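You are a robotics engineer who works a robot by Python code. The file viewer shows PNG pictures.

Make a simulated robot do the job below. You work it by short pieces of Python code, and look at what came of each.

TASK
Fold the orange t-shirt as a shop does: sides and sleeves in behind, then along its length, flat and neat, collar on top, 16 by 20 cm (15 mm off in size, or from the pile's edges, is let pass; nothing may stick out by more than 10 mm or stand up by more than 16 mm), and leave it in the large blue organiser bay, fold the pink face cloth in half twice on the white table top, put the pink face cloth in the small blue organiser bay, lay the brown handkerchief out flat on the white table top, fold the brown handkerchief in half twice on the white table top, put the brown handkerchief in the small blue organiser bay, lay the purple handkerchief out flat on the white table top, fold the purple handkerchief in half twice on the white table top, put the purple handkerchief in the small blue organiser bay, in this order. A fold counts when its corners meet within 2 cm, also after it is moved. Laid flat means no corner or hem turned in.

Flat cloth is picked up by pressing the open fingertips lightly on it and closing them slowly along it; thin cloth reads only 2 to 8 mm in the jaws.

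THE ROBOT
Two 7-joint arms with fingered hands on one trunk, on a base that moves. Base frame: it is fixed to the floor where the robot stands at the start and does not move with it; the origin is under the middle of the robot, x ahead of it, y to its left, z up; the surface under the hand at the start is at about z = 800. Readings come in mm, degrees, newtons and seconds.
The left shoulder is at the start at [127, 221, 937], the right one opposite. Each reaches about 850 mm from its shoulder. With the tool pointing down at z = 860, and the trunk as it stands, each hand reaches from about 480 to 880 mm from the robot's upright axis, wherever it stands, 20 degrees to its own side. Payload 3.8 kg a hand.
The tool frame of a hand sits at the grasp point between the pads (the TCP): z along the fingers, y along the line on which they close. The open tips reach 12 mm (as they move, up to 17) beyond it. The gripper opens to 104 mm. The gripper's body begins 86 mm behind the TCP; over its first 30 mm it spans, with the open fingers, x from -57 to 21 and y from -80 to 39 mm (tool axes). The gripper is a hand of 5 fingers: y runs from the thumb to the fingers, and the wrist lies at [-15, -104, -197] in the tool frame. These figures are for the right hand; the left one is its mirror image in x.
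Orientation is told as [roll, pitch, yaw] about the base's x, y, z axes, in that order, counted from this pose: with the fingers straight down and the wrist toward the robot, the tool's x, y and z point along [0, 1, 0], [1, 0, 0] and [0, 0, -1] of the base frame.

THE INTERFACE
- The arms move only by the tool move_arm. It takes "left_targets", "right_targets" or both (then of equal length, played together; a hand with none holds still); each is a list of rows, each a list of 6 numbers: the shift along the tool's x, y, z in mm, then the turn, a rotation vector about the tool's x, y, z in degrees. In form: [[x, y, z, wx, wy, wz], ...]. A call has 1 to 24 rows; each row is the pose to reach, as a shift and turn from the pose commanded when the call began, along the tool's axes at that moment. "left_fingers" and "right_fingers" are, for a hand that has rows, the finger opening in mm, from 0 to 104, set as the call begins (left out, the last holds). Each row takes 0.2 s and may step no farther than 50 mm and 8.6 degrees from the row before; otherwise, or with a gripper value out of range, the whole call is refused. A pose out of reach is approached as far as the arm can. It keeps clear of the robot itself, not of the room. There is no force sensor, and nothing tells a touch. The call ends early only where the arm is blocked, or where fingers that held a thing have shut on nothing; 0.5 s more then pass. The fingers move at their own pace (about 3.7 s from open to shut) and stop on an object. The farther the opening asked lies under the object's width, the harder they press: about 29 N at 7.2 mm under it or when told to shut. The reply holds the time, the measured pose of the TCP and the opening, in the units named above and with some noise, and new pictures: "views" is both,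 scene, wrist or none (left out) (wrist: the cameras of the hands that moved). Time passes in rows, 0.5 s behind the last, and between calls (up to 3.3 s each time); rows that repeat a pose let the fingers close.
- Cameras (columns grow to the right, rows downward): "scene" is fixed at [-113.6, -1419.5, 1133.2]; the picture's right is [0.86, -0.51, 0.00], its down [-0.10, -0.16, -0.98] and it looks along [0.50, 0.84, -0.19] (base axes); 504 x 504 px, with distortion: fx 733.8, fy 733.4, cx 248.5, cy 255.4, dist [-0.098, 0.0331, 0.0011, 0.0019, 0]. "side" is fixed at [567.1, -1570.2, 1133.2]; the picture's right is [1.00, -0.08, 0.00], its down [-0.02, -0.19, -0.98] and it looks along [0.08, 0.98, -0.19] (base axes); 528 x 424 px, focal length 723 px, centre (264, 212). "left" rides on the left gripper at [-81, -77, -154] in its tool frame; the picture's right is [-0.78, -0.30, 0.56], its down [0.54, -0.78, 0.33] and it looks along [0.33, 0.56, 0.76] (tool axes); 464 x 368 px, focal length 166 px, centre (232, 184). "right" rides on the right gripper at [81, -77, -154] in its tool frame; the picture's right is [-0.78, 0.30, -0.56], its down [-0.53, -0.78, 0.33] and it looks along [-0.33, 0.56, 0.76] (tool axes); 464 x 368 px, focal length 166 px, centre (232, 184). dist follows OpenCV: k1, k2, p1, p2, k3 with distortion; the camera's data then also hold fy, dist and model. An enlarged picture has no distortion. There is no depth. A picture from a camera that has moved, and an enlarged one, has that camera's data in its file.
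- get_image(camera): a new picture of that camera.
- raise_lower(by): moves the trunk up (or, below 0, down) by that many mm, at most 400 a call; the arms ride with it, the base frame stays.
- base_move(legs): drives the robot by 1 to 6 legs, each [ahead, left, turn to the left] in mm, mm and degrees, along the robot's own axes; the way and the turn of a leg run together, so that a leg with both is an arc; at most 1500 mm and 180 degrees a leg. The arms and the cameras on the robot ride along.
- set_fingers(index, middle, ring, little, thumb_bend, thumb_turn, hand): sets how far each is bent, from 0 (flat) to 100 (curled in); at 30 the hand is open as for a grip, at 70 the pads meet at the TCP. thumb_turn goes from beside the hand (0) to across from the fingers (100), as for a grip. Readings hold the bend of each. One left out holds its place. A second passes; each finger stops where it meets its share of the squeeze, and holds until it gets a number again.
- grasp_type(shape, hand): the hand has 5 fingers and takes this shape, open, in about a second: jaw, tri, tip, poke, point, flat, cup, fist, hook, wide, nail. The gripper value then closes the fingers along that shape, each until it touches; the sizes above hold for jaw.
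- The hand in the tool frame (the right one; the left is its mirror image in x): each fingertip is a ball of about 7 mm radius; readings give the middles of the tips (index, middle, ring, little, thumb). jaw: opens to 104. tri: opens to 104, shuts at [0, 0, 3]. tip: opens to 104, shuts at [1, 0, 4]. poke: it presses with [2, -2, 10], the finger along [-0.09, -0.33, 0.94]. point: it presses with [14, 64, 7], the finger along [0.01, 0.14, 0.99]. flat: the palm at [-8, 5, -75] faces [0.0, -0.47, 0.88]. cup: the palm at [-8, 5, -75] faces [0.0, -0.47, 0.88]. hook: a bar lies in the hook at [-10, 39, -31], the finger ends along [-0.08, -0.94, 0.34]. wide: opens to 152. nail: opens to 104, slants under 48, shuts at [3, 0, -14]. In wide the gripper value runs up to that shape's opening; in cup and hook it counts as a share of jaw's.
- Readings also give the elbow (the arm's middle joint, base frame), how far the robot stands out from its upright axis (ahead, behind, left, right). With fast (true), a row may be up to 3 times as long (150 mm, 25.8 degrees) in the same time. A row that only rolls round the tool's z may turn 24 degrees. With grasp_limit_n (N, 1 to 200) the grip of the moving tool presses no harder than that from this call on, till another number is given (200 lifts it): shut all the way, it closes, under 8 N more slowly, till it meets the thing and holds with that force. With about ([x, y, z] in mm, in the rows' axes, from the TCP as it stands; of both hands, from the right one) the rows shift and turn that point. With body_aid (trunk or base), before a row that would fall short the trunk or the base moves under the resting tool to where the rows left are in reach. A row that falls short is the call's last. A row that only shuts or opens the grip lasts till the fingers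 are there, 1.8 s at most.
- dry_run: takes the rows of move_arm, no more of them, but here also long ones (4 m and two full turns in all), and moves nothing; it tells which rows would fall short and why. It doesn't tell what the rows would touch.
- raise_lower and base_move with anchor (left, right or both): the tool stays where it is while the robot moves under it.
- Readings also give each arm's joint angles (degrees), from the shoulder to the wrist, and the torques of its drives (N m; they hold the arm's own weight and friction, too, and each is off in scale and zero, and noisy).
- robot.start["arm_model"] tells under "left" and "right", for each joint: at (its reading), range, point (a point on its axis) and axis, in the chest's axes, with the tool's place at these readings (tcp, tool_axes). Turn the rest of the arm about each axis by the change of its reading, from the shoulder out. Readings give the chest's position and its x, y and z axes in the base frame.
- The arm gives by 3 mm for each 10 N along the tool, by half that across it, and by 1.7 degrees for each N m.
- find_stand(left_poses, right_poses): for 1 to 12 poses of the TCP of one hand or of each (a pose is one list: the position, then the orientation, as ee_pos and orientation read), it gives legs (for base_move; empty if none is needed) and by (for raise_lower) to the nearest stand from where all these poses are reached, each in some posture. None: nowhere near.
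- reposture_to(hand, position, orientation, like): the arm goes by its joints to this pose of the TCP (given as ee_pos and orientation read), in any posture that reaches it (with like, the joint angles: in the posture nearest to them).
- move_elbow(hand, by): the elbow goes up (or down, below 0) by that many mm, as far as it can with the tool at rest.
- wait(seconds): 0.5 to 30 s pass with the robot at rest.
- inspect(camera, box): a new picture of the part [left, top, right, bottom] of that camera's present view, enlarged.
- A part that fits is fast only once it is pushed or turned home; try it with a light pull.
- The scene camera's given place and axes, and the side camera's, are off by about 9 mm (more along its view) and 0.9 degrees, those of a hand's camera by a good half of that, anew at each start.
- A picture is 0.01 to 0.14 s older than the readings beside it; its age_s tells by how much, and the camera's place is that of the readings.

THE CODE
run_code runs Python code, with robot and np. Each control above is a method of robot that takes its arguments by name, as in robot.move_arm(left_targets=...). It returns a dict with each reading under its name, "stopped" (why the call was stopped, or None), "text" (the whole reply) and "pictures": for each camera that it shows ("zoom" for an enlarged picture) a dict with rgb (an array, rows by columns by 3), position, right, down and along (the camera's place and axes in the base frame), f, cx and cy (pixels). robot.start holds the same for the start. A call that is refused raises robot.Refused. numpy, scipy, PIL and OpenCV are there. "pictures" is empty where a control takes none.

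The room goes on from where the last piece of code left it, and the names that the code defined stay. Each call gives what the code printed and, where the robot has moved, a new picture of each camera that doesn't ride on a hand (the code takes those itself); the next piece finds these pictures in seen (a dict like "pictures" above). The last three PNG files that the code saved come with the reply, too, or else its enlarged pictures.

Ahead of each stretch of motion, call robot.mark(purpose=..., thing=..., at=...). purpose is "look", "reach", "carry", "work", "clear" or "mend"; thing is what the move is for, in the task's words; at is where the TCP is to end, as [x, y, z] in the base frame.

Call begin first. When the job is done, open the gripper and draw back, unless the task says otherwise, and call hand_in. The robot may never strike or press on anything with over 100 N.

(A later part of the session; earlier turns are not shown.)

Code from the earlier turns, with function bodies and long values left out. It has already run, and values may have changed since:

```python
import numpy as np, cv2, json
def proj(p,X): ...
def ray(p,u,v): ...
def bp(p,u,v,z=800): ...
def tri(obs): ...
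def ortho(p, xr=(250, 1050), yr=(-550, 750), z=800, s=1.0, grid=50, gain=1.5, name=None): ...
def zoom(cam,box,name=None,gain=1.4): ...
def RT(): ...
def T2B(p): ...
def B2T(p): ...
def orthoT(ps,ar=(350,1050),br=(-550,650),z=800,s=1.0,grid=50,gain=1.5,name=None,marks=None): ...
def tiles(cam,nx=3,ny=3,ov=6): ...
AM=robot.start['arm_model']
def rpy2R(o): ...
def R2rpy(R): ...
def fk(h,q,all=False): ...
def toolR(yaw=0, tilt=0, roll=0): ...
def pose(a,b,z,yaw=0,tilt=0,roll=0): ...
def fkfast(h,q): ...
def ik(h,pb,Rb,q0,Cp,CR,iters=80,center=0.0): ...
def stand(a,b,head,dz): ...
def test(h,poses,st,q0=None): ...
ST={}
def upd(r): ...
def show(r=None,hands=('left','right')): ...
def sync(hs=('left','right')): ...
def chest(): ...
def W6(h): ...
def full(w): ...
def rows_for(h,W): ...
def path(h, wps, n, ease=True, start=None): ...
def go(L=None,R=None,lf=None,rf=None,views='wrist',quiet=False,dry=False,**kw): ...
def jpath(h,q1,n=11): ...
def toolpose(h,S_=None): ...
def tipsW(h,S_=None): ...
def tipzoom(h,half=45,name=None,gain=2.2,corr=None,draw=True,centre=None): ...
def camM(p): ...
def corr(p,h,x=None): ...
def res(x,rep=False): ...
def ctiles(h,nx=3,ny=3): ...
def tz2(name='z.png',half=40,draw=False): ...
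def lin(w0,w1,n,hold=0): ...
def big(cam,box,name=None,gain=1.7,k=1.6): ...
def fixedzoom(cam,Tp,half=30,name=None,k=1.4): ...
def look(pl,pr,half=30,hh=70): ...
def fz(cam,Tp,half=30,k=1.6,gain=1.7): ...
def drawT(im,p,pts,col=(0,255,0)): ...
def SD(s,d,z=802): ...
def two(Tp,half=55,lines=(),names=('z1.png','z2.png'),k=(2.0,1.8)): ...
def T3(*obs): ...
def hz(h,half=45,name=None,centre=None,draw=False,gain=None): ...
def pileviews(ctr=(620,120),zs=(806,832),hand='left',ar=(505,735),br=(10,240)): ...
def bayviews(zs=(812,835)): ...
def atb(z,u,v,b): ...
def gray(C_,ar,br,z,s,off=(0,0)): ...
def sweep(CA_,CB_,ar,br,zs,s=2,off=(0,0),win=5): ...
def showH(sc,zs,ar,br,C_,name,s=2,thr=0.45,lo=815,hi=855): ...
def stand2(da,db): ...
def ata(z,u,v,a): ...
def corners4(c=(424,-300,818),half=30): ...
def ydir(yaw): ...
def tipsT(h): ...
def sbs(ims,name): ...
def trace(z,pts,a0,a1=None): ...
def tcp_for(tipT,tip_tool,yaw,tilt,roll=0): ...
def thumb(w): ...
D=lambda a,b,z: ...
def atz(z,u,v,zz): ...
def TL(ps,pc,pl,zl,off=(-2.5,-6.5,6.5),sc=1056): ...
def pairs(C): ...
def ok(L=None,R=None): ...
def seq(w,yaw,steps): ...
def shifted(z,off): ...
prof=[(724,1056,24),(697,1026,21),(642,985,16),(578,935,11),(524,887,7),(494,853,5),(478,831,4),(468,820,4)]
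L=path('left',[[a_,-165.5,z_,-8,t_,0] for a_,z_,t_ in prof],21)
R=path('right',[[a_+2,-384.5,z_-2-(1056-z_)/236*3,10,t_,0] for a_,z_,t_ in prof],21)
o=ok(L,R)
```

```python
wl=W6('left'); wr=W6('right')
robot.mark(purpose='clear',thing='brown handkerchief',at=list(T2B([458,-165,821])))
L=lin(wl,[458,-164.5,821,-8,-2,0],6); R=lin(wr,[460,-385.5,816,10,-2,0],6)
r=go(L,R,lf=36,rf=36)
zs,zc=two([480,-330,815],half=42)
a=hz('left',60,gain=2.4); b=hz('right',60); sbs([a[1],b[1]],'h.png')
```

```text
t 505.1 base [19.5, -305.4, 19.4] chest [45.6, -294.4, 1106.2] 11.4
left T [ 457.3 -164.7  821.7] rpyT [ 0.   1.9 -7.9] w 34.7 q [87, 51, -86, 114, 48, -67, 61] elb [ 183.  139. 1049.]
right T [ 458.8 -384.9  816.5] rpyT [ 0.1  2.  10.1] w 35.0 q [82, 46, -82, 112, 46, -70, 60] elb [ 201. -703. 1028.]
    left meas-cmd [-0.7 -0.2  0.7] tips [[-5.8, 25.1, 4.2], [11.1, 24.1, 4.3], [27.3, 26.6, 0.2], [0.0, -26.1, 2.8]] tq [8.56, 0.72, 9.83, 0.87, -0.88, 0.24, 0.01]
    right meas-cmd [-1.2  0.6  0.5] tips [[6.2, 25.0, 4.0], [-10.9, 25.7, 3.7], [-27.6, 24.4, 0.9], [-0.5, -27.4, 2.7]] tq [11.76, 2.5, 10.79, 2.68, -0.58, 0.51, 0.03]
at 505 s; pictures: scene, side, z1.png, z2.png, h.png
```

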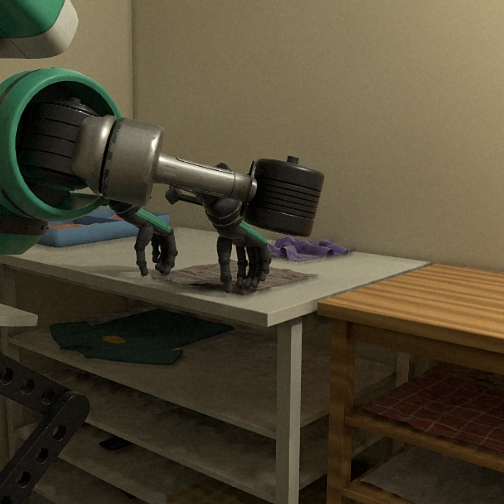

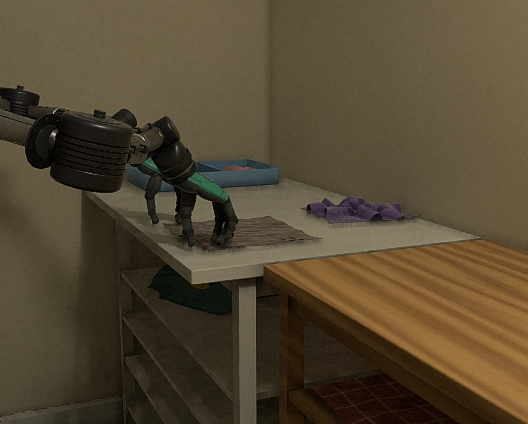

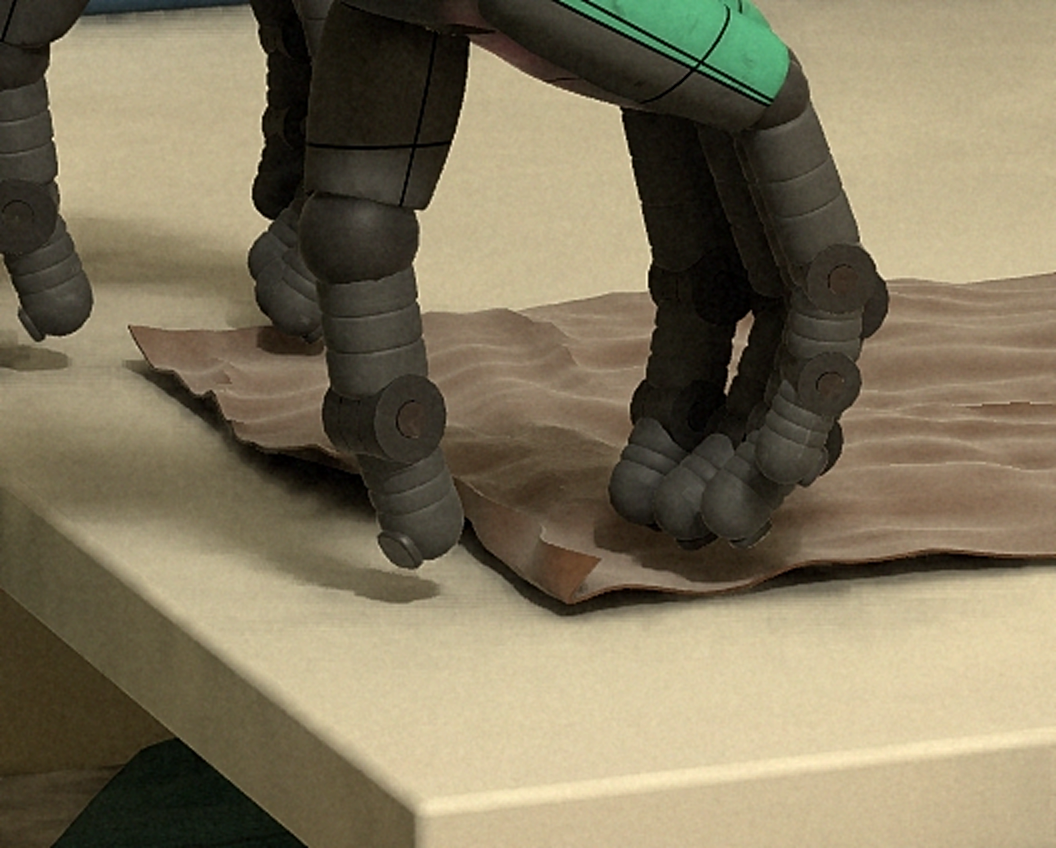

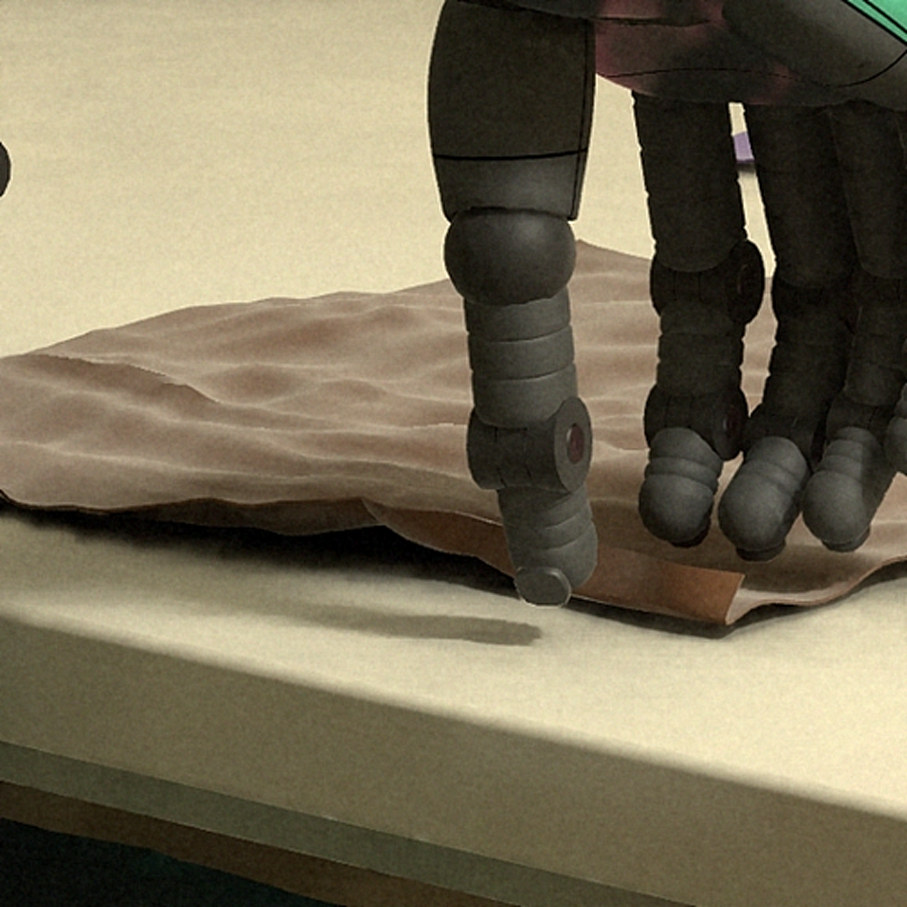

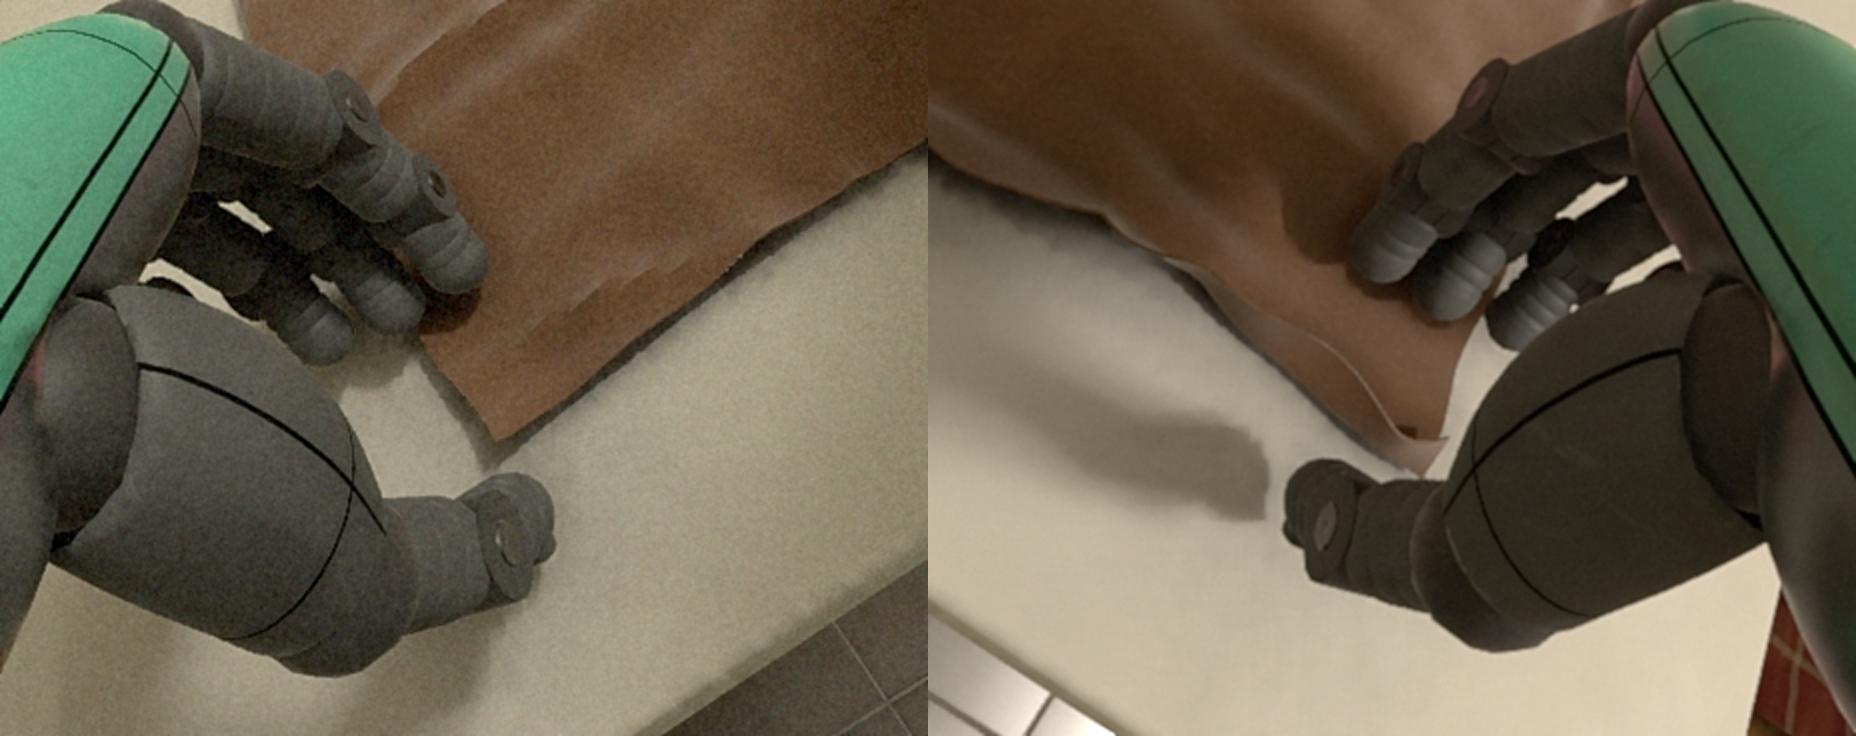

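```python
zr=b[0]
print(atz(zr,(1420-928)/2,474/2,799),atz(zr,(1448-928)/2,438/2,809),atz(zr,(1340-928)/2,350/2,808),atz(zr,(1290-928)/2,378/2,799))
robot.mark(purpose='work',thing='brown handkerchief',at=list(T2B([432,-389,813.5])))
R=[[456,-386,814.6,10,-5,0],[451,-386.5,813.6,10,-6,0],[446,-387,813.5,10,-6,0],[441,-387.5,813.5,10,-6,0],[436,-388,813.5,10,-6,0],[432,-388.5,813.5,10,-6,0]]
r=go(None,R)
print(tipsT('right').round(1))
z3,i3=fz('side',[455,-385,808],half=18,k=1.3,gain=2.3); z4,i4=fz('scene',[455,-385,808],half=18,k=1.3,gain=2.3); sbs([i3,i4],'z1.png')
b=hz('right',50,name='h.png',gain=2.6)
```

```text
[ 455.3 -411.2  799. ] [ 460.6 -408.1  809. ] [ 460.6 -379.1  808. ] [ 453.5 -376.4  799. ]
t 506.6 base [19.5, -305.4, 19.4] chest [45.8, -294.4, 1106.2] 11.4
right T [ 431.8 -388.   814.5] rpyT [-0.1  5.7 10.1] w 35.0 q [81, 48, -81, 115, 48, -74, 61] elb [ 197. -708. 1028.]
    right meas-cmd [-0.2  0.5  1. ] tips [[6.2, 25.0, 4.0], [-10.9, 25.7, 3.7], [-27.6, 24.4, 0.9], [-0.5, -27.4, 2.7]] tq [10.79, 2.56, 10.28, 2.28, -0.58, 0.36, 0.06]
[[ 454.8 -377.6  808. ]
 [ 458.5 -394.3  808.3]
 [ 460.5 -411.   811.2]
 [ 468.  -424.9  823.7]
 [ 404.8 -393.3  814.5]]
at 507 s; pictures: scene, side, z1.png, h.png
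```

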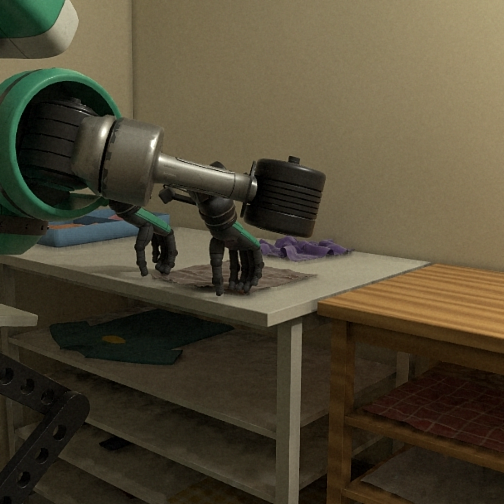

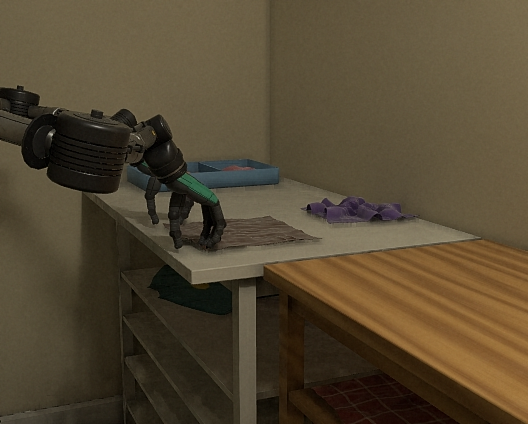

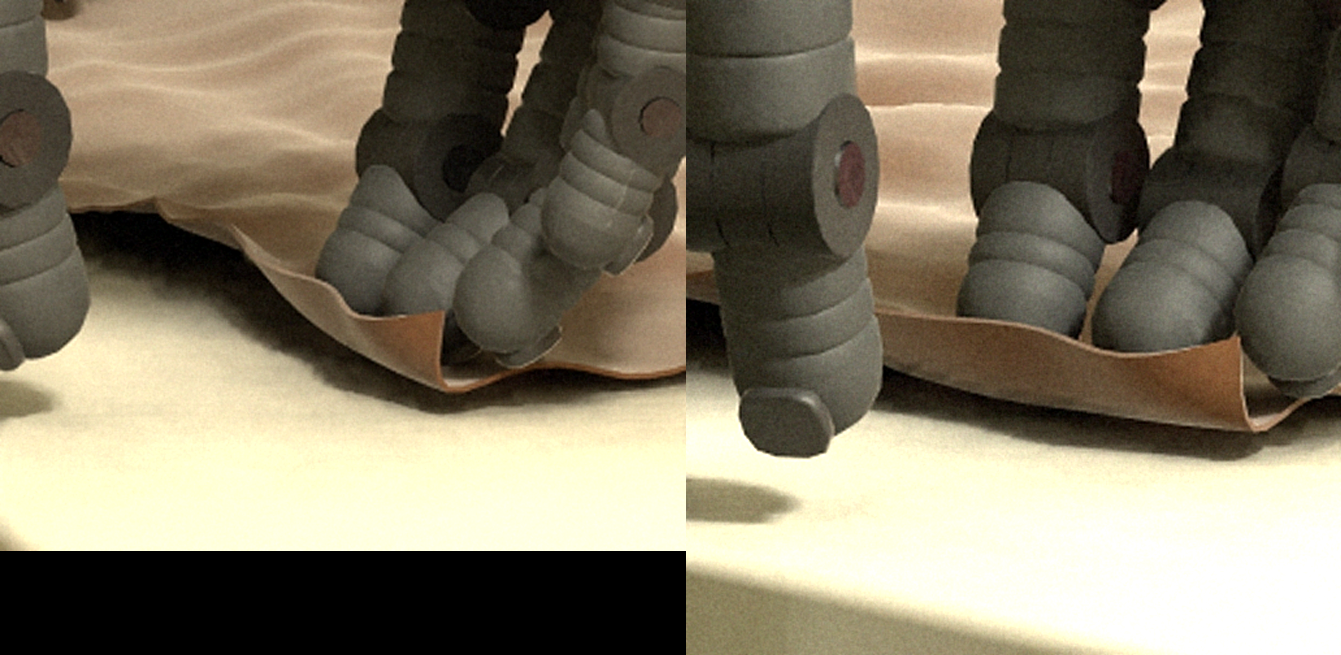

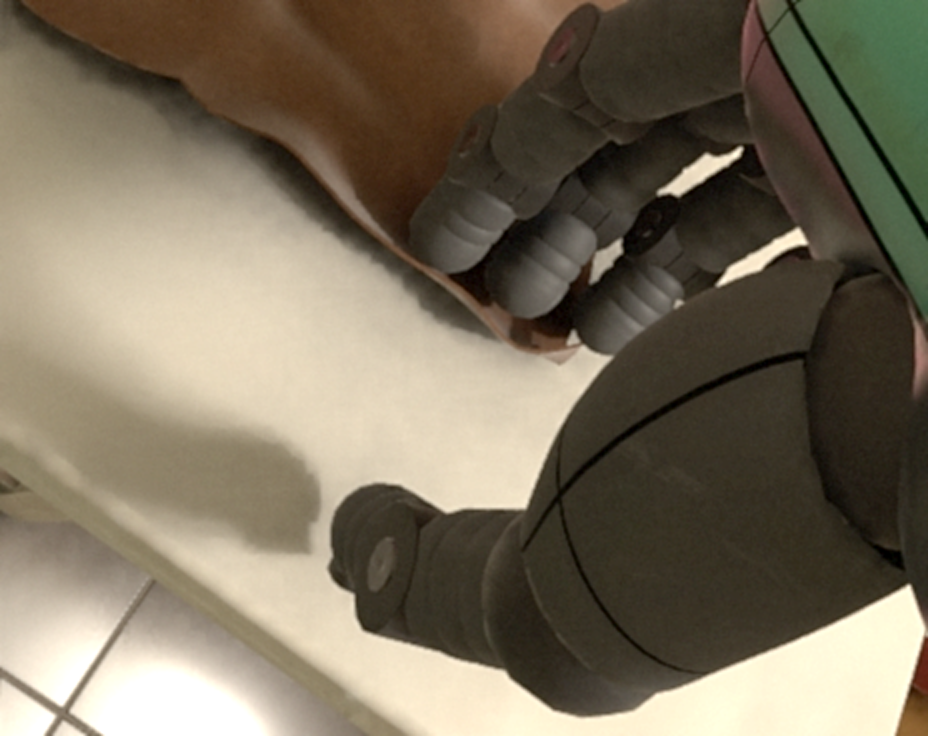

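```python
R=[[428,-390.5,813.3,10,-6,0],[424,-393,813.0,10,-6,0],[421,-394.5,812.6,10,-6,0],[420,-395,810.5,10,-6,0]]
r=go(None,R)
print(tipsT('right').round(1))
z3,i3=fz('side',[450,-385,808],half=18,k=1.3,gain=2.3); z4,i4=fz('scene',[450,-385,808],half=18,k=1.3,gain=2.3); sbs([i3,i4],'z1.png')
b=hz('right',50,name='h.png',gain=2.6)
```

```text
t 507.6 base [19.5, -305.4, 19.4] chest [45.8, -294.4, 1106.2] 11.4
right T [ 419.9 -394.6  812.1] rpyT [-0.   5.7 10. ] w 35.0 q [80, 50, -81, 118, 48, -74, 62] elb [ 188. -716. 1028.]
    right meas-cmd [-0.1  0.4  1.6] tips [[6.2, 25.0, 4.0], [-10.9, 25.7, 3.7], [-27.6, 24.4, 0.9], [-0.5, -27.4, 2.7]] tq [8.78, 2.76, 7.77, 2.77, -0.27, 0.36, 0.09]
[[ 442.9 -384.3  805.6]
 [ 446.6 -401.   805.9]
 [ 448.5 -417.6  808.8]
 [ 456.  -431.6  821.2]
 [ 392.9 -399.9  812.1]]
at 508 s; pictures: scene, side, z1.png, h.png
```

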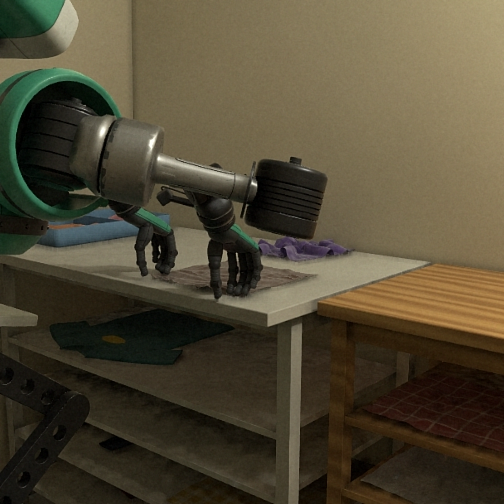

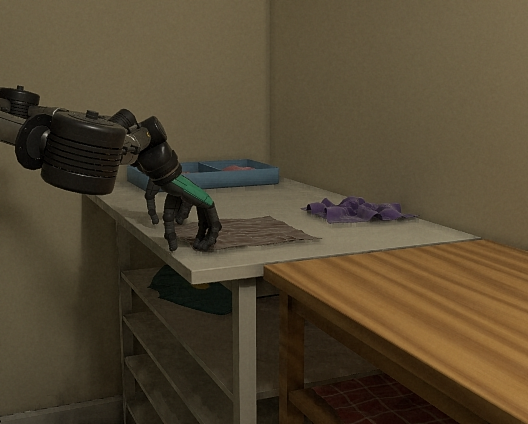

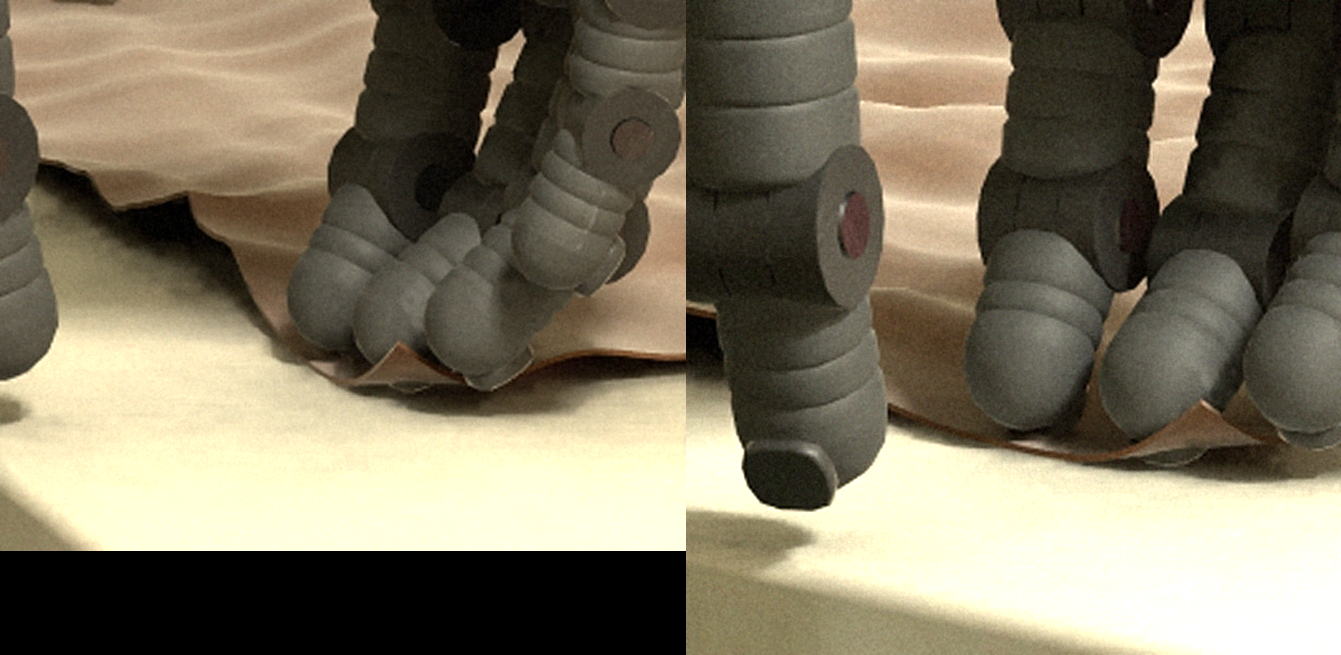

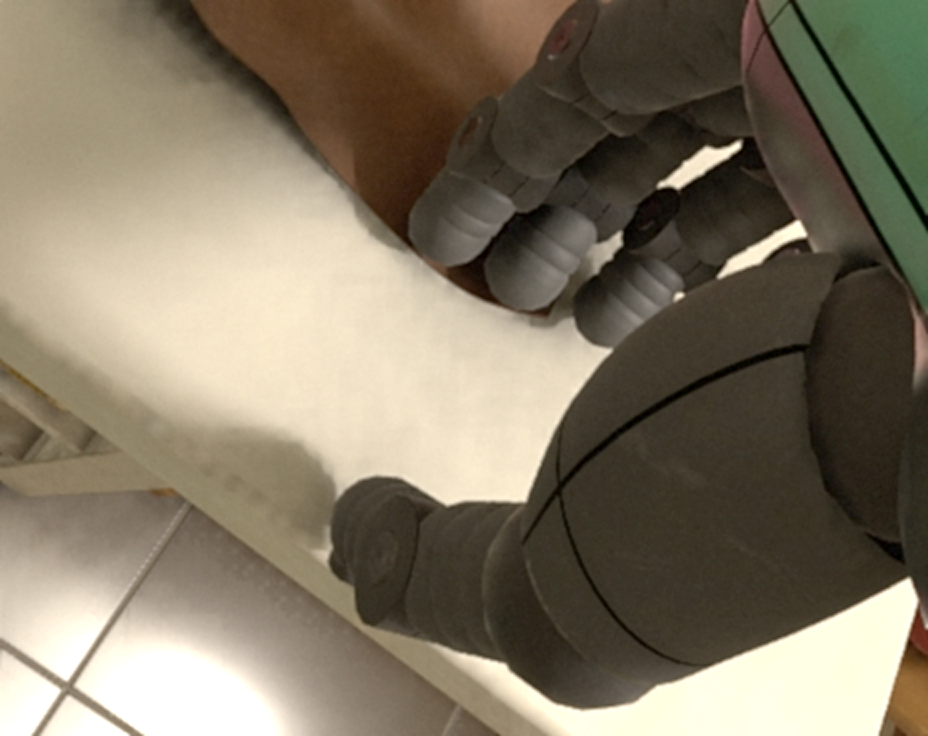

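```python
robot.mark(purpose='clear',thing='brown handkerchief',at=list(T2B([530,-163,880])))
L=path('left',[[462,-164,842,-7,-1,0],[490,-163,870,-6,0,0],[530,-163,880,-4,0,0]],8)
R=path('right',[[421,-395,828,10,-4,0],[465,-393,865,8,-1,0],[530,-390,876,4,0,0]],8)
r=go(L,R,lf=42,rf=42)
zs,zc=two([570,-280,805],half=62)
tl=ctiles('left'); tr=ctiles('right')
i1=orthoT(tl,(410,730),(-430,-120),z=806,s=3,grid=20,gain=2.4); i2=orthoT(tr,(410,730),(-430,-120),z=801,s=3,grid=20,gain=2.2); sbs([i1,i2],'o.png')
```

```text
t 509.7 base [19.5, -305.4, 19.4] chest [46.5, -294.2, 1104.9] 11.5
left T [ 529.8 -163.   880.8] rpyT [ 0.2  0.1 -4. ] w 40.5 q [92, 44, -81, 100, 54, -71, 55] elb [ 213.  109. 1063.]
right T [ 529.7 -389.8  877. ] rpyT [-0.1  0.3  4.3] w 40.3 q [88, 39, -77, 98, 50, -74, 56] elb [ 229. -674. 1047.]
    left meas-cmd [-0.2  0.   0.8] tips [[-6.0, 27.6, 3.7], [11.3, 28.1, 3.8], [27.4, 28.7, 0.8], [0.5, -28.6, 2.9]] tq [10.49, 0.47, 10.24, 0.73, -0.98, 0.38, 0.07]
    right meas-cmd [-0.3  0.2  1. ] tips [[5.4, 27.7, 4.3], [-11.3, 28.7, 4.9], [-27.6, 28.3, 0.7], [-0.5, -28.1, 2.2]] tq [12.8, 1.82, 10.26, 2.23, -0.82, 0.55, 0.08]
at 510 s; pictures: scene, side, z1.png, z2.png, o.png
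```

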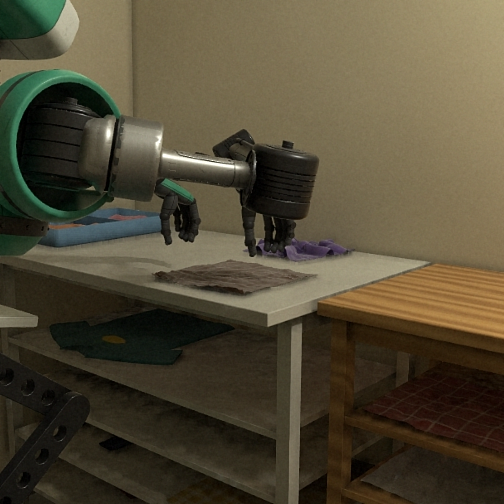

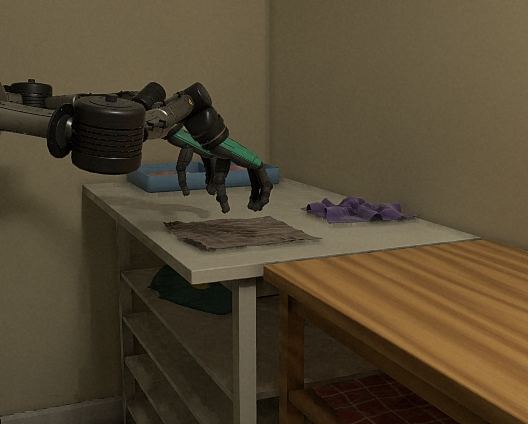

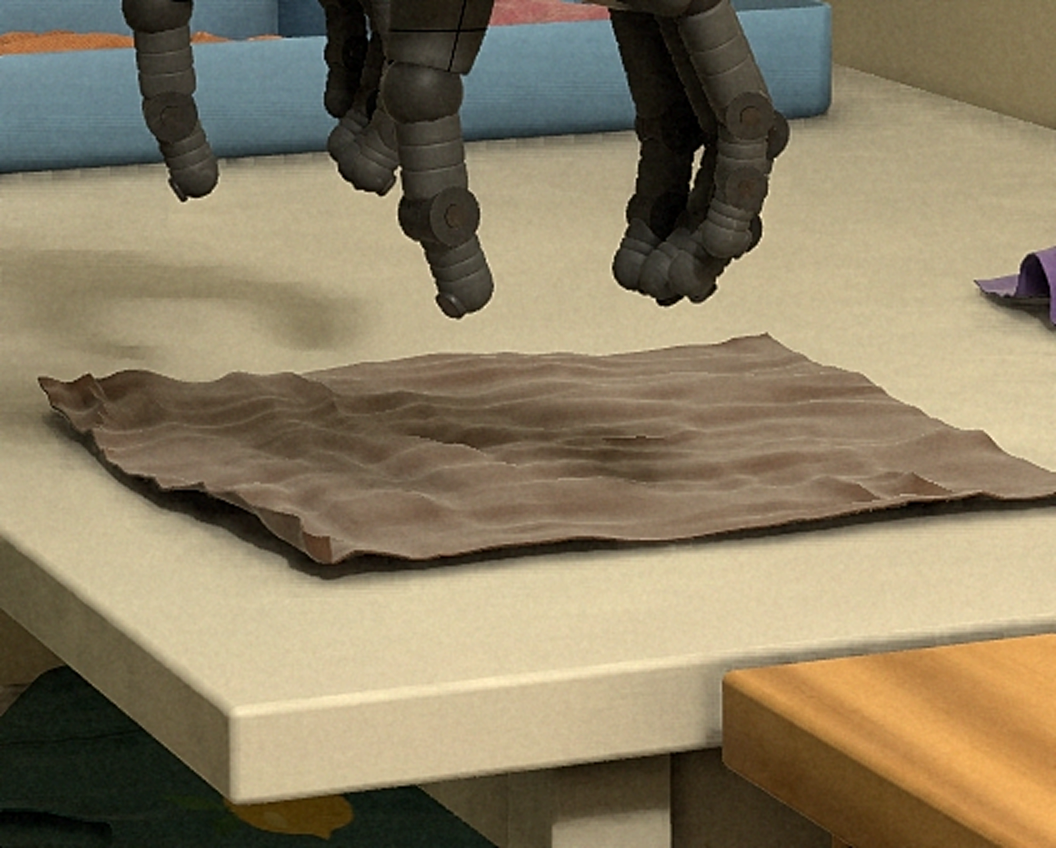

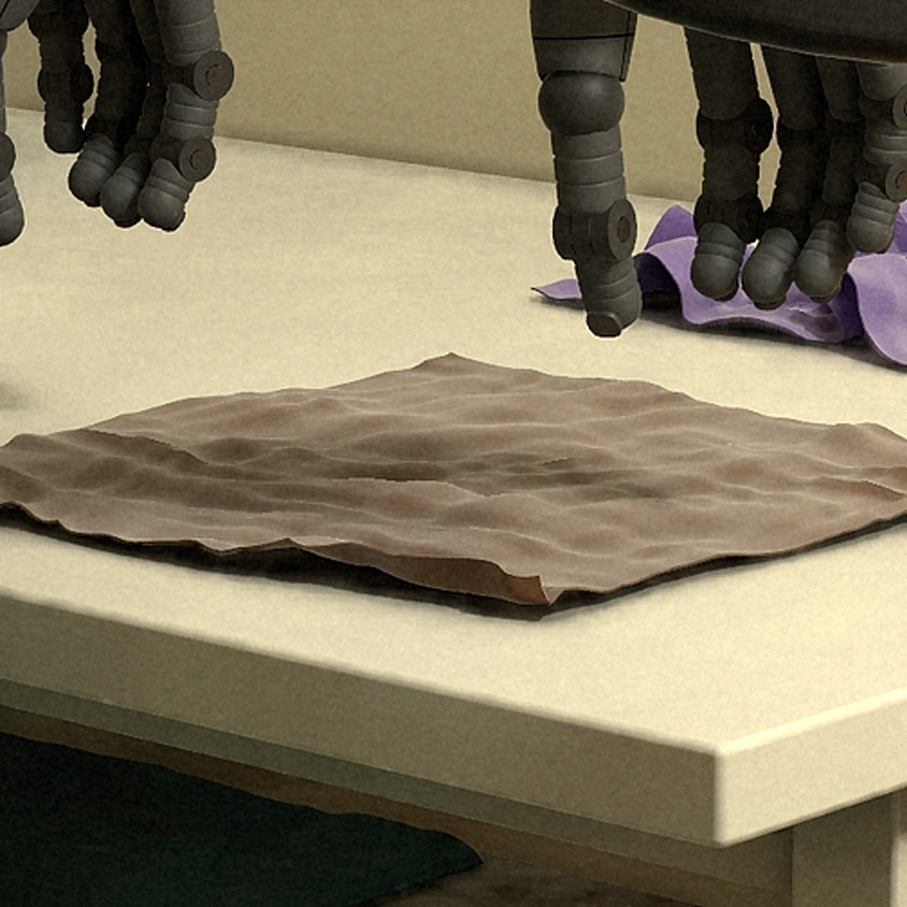

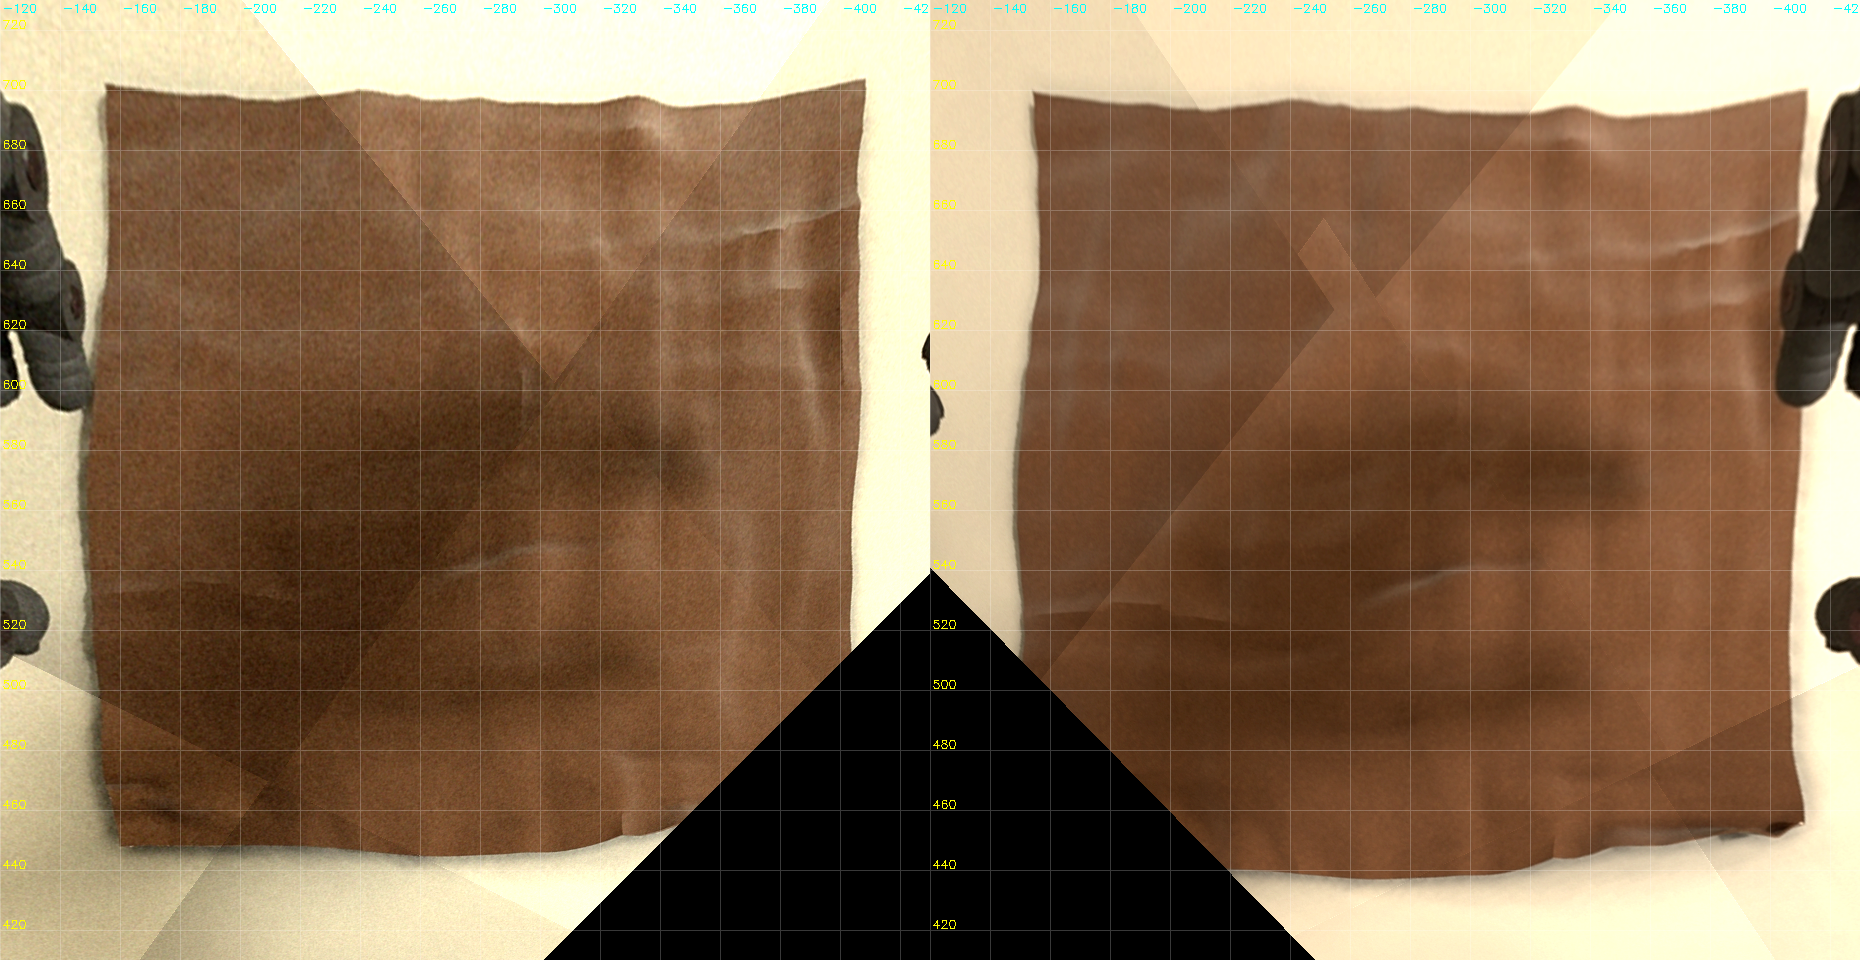

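```python
z3,i3=fz('side',[455,-395,806],half=13,k=1.3,gain=2.3); z4,i4=fz('scene',[455,-395,806],half=13,k=1.3,gain=2.3); sbs([i3,i4],'z1.png')
i1=orthoT(tl,(430,720),(-220,-130),z=806,s=3.3,grid=10,gain=2.6); i2=orthoT(tr,(430,720),(-430,-340),z=801,s=3.3,grid=10,gain=2.4); sbs([i1,i2],'o.png')
print(B2T(tl[0]['position']).round(1),B2T(tr[0]['position']).round(1))
```

```text
[ 450.7 -239.3 1034.9] [ 446.4 -314.  1035.9]
at 510 s; pictures: z1.png, o.png
```

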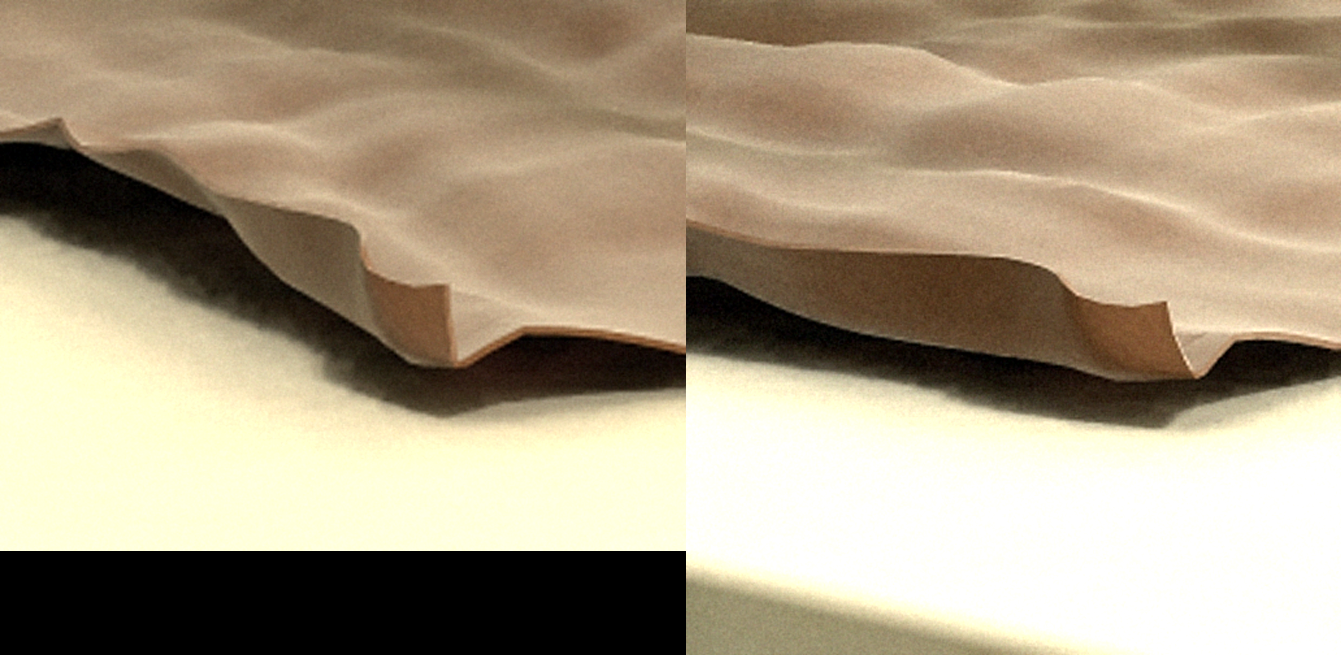

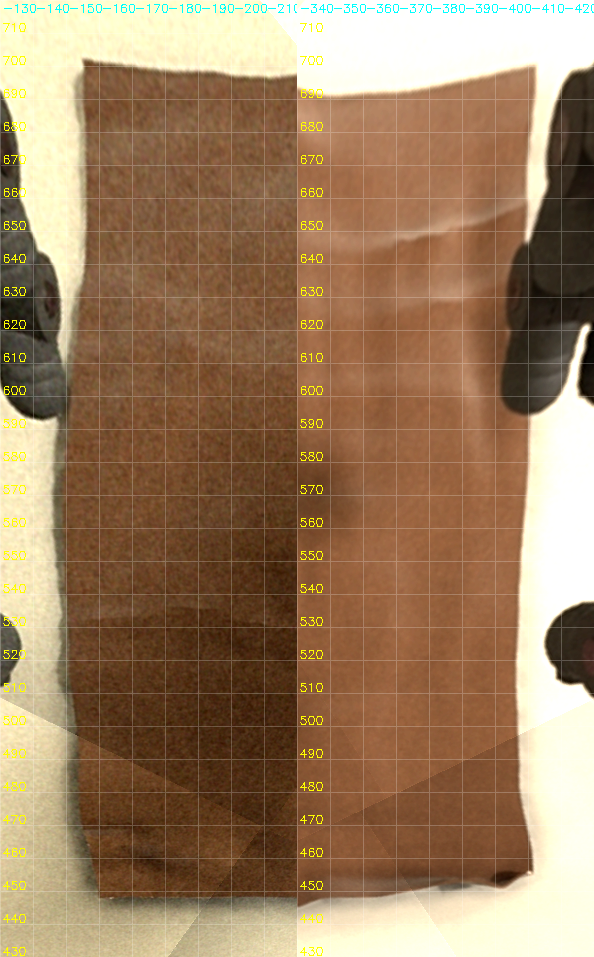

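```python
robot.mark(purpose='reach',thing='brown handkerchief',at=list(T2B([575,-164,815])))
wl=np.array([575,-164,814.5,-3,0.5,0]); wr=np.array([573.5,-394,808.8,3,0.5,0])
L=path('left',[wl+D(-12,0,36),wl+D(-1,0,9),wl],8); R=path('right',[wr+D(-12,0,36),wr+D(-1,0,9),wr],8)
o=ok(L,R); print(o[0] or o[1])
if o[0]:
    r=go(L,R,lf=36,rf=36); print(tipsT('left').round(1)); print(tipsT('right').round(1))
    z3,i3=fz('side',[575,-394,810],half=18,k=1.3,gain=2.3); z4,i4=fz('scene',[575,-164,810],half=22,k=1.1,gain=2.3); sbs([i3,i4],'z1.png')
```

```text
True
t 511.7 base [19.5, -305.4, 19.4] chest [45.8, -294.5, 1105.3] 11.4
left T [ 574.8 -163.9  816.8] rpyT [ 0.3 -0.6 -3. ] w 36.5 q [88, 37, -84, 85, 49, -62, 54] elb [ 229.   80. 1040.]
right T [ 572.6 -393.8  809.7] rpyT [ 0.1 -0.7  2.9] w 37.0 q [84, 34, -80, 85, 45, -64, 55] elb [ 238. -650. 1023.]
    left meas-cmd [-0.2  0.1  2.3] tips [[-5.6, 24.4, 4.6], [11.9, 25.2, 3.4], [27.7, 26.0, 0.5], [0.1, -26.1, 3.5]] tq [9.83, -0.23, 8.4, 0.75, -0.5, 0.28, 0.07]
    right meas-cmd [-0.9  0.2  0.9] tips [[6.4, 24.3, 3.9], [-11.2, 24.5, 4.2], [-28.2, 24.8, 0.5], [-0.5, -25.7, 3.4]] tq [13.49, 1.28, 9.71, 2.09, -0.4, 0.34, 0.0]
[[ 598.9 -170.7  812.4]
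 [ 600.6 -153.3  813.7]
 [ 602.2 -137.5  816.7]
 [ 604.4 -122.3  829.9]
 [ 548.7 -162.4  813. ]]
[[ 596.6 -386.1  806.1]
 [ 597.7 -403.7  805.8]
 [ 598.8 -420.7  809.5]
 [ 602.6 -435.7  822.3]
 [ 547.  -395.6  806. ]]
at 512 s; pictures: scene, side, z1.png
```

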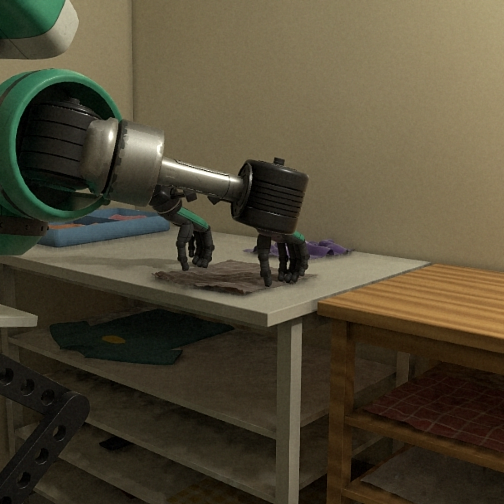

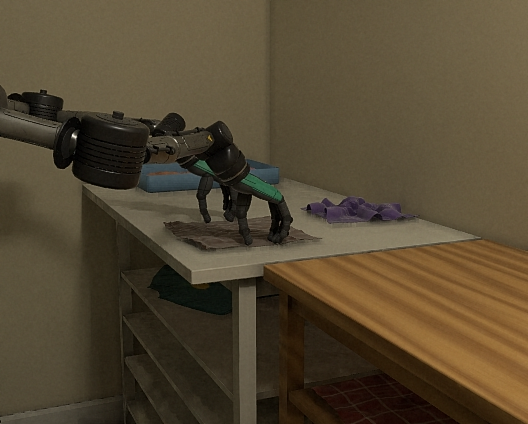

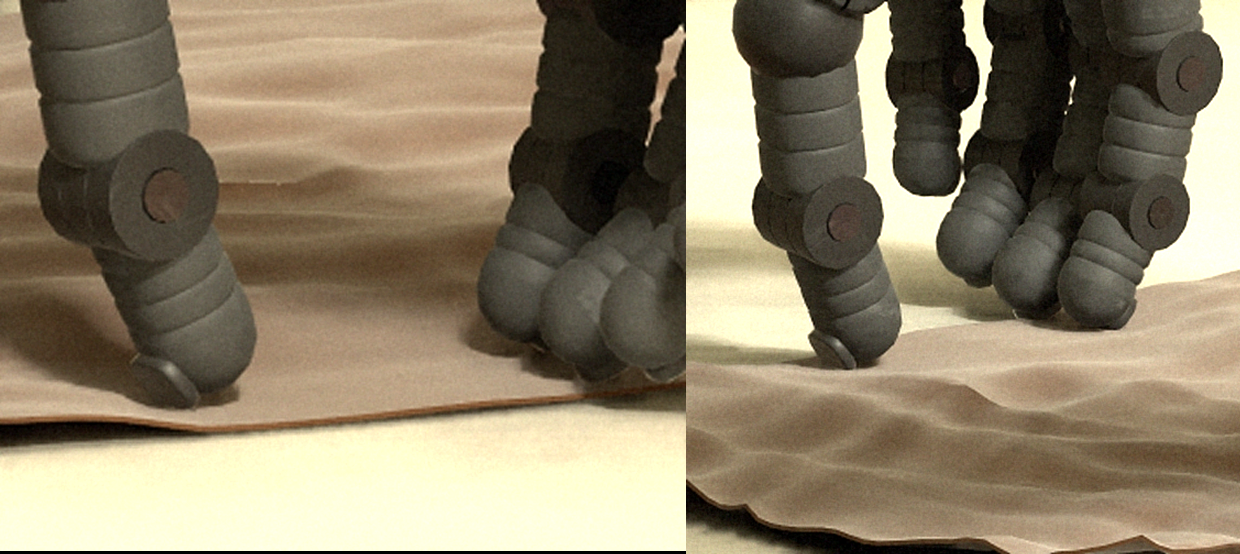

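```python
robot.mark(purpose='work',thing='brown handkerchief',at=list(T2B([575,-164,815])))
wl=W6('left'); wr=W6('right')
L=lin(wl,wl+D(0,0,-0.3),1,3); R=lin(wr+D(0,0,-1.2),wr+D(0,0,-1.5),1,3)
r=go(L,R,lf=15,rf=15); print(tipsT('left').round(1)); print(tipsT('right').round(1))
zs,zc=two([575,-300,815],half=42)
a=hz('left',50,gain=2.4); b=hz('right',50); sbs([a[1],b[1]],'h.png')
```

```text
t 513.0 base [19.5, -305.4, 19.4] chest [46.3, -294.3, 1105.2] 11.4
left T [ 574.6 -164.   814.7] rpyT [ 0.3 -0.5 -3. ] w 16.2 q [87, 37, -84, 85, 49, -61, 54] elb [ 229.   79. 1039.]
right T [ 572.8 -393.8  808.1] rpyT [ 0.1 -0.6  2.9] w 17.4 q [83, 34, -80, 85, 45, -64, 55] elb [ 237. -650. 1022.]
    left meas-cmd [-0.4 -0.   0.5] tips [[-5.7, 8.6, 2.3], [10.6, 13.6, 1.8], [27.0, 11.9, 1.2], [-1.9, -3.9, -1.9]] tq [11.12, 0.53, 9.72, 0.89, -0.58, 0.26, 0.04]
    right meas-cmd [-0.7  0.2  0.8] tips [[5.6, 9.2, 1.9], [-10.7, 14.1, 2.7], [-28.8, 10.6, 1.6], [0.2, -6.9, 0.2]] tq [13.57, 2.04, 9.8, 2.52, -0.64, 0.56, 0.17]
[[ 582.9 -170.1  812.4]
 [ 588.8 -154.1  813.1]
 [ 587.9 -137.7  813.7]
 [ 590.7 -121.8  827. ]
 [ 570.6 -165.7  816.6]]
[[ 581.7 -387.8  806.3]
 [ 587.4 -403.8  805.5]
 [ 584.8 -422.1  806.6]
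 [ 587.8 -435.3  820.2]
 [ 565.9 -394.   807.8]]
at 513 s; pictures: scene, side, z1.png, z2.png, h.png
```

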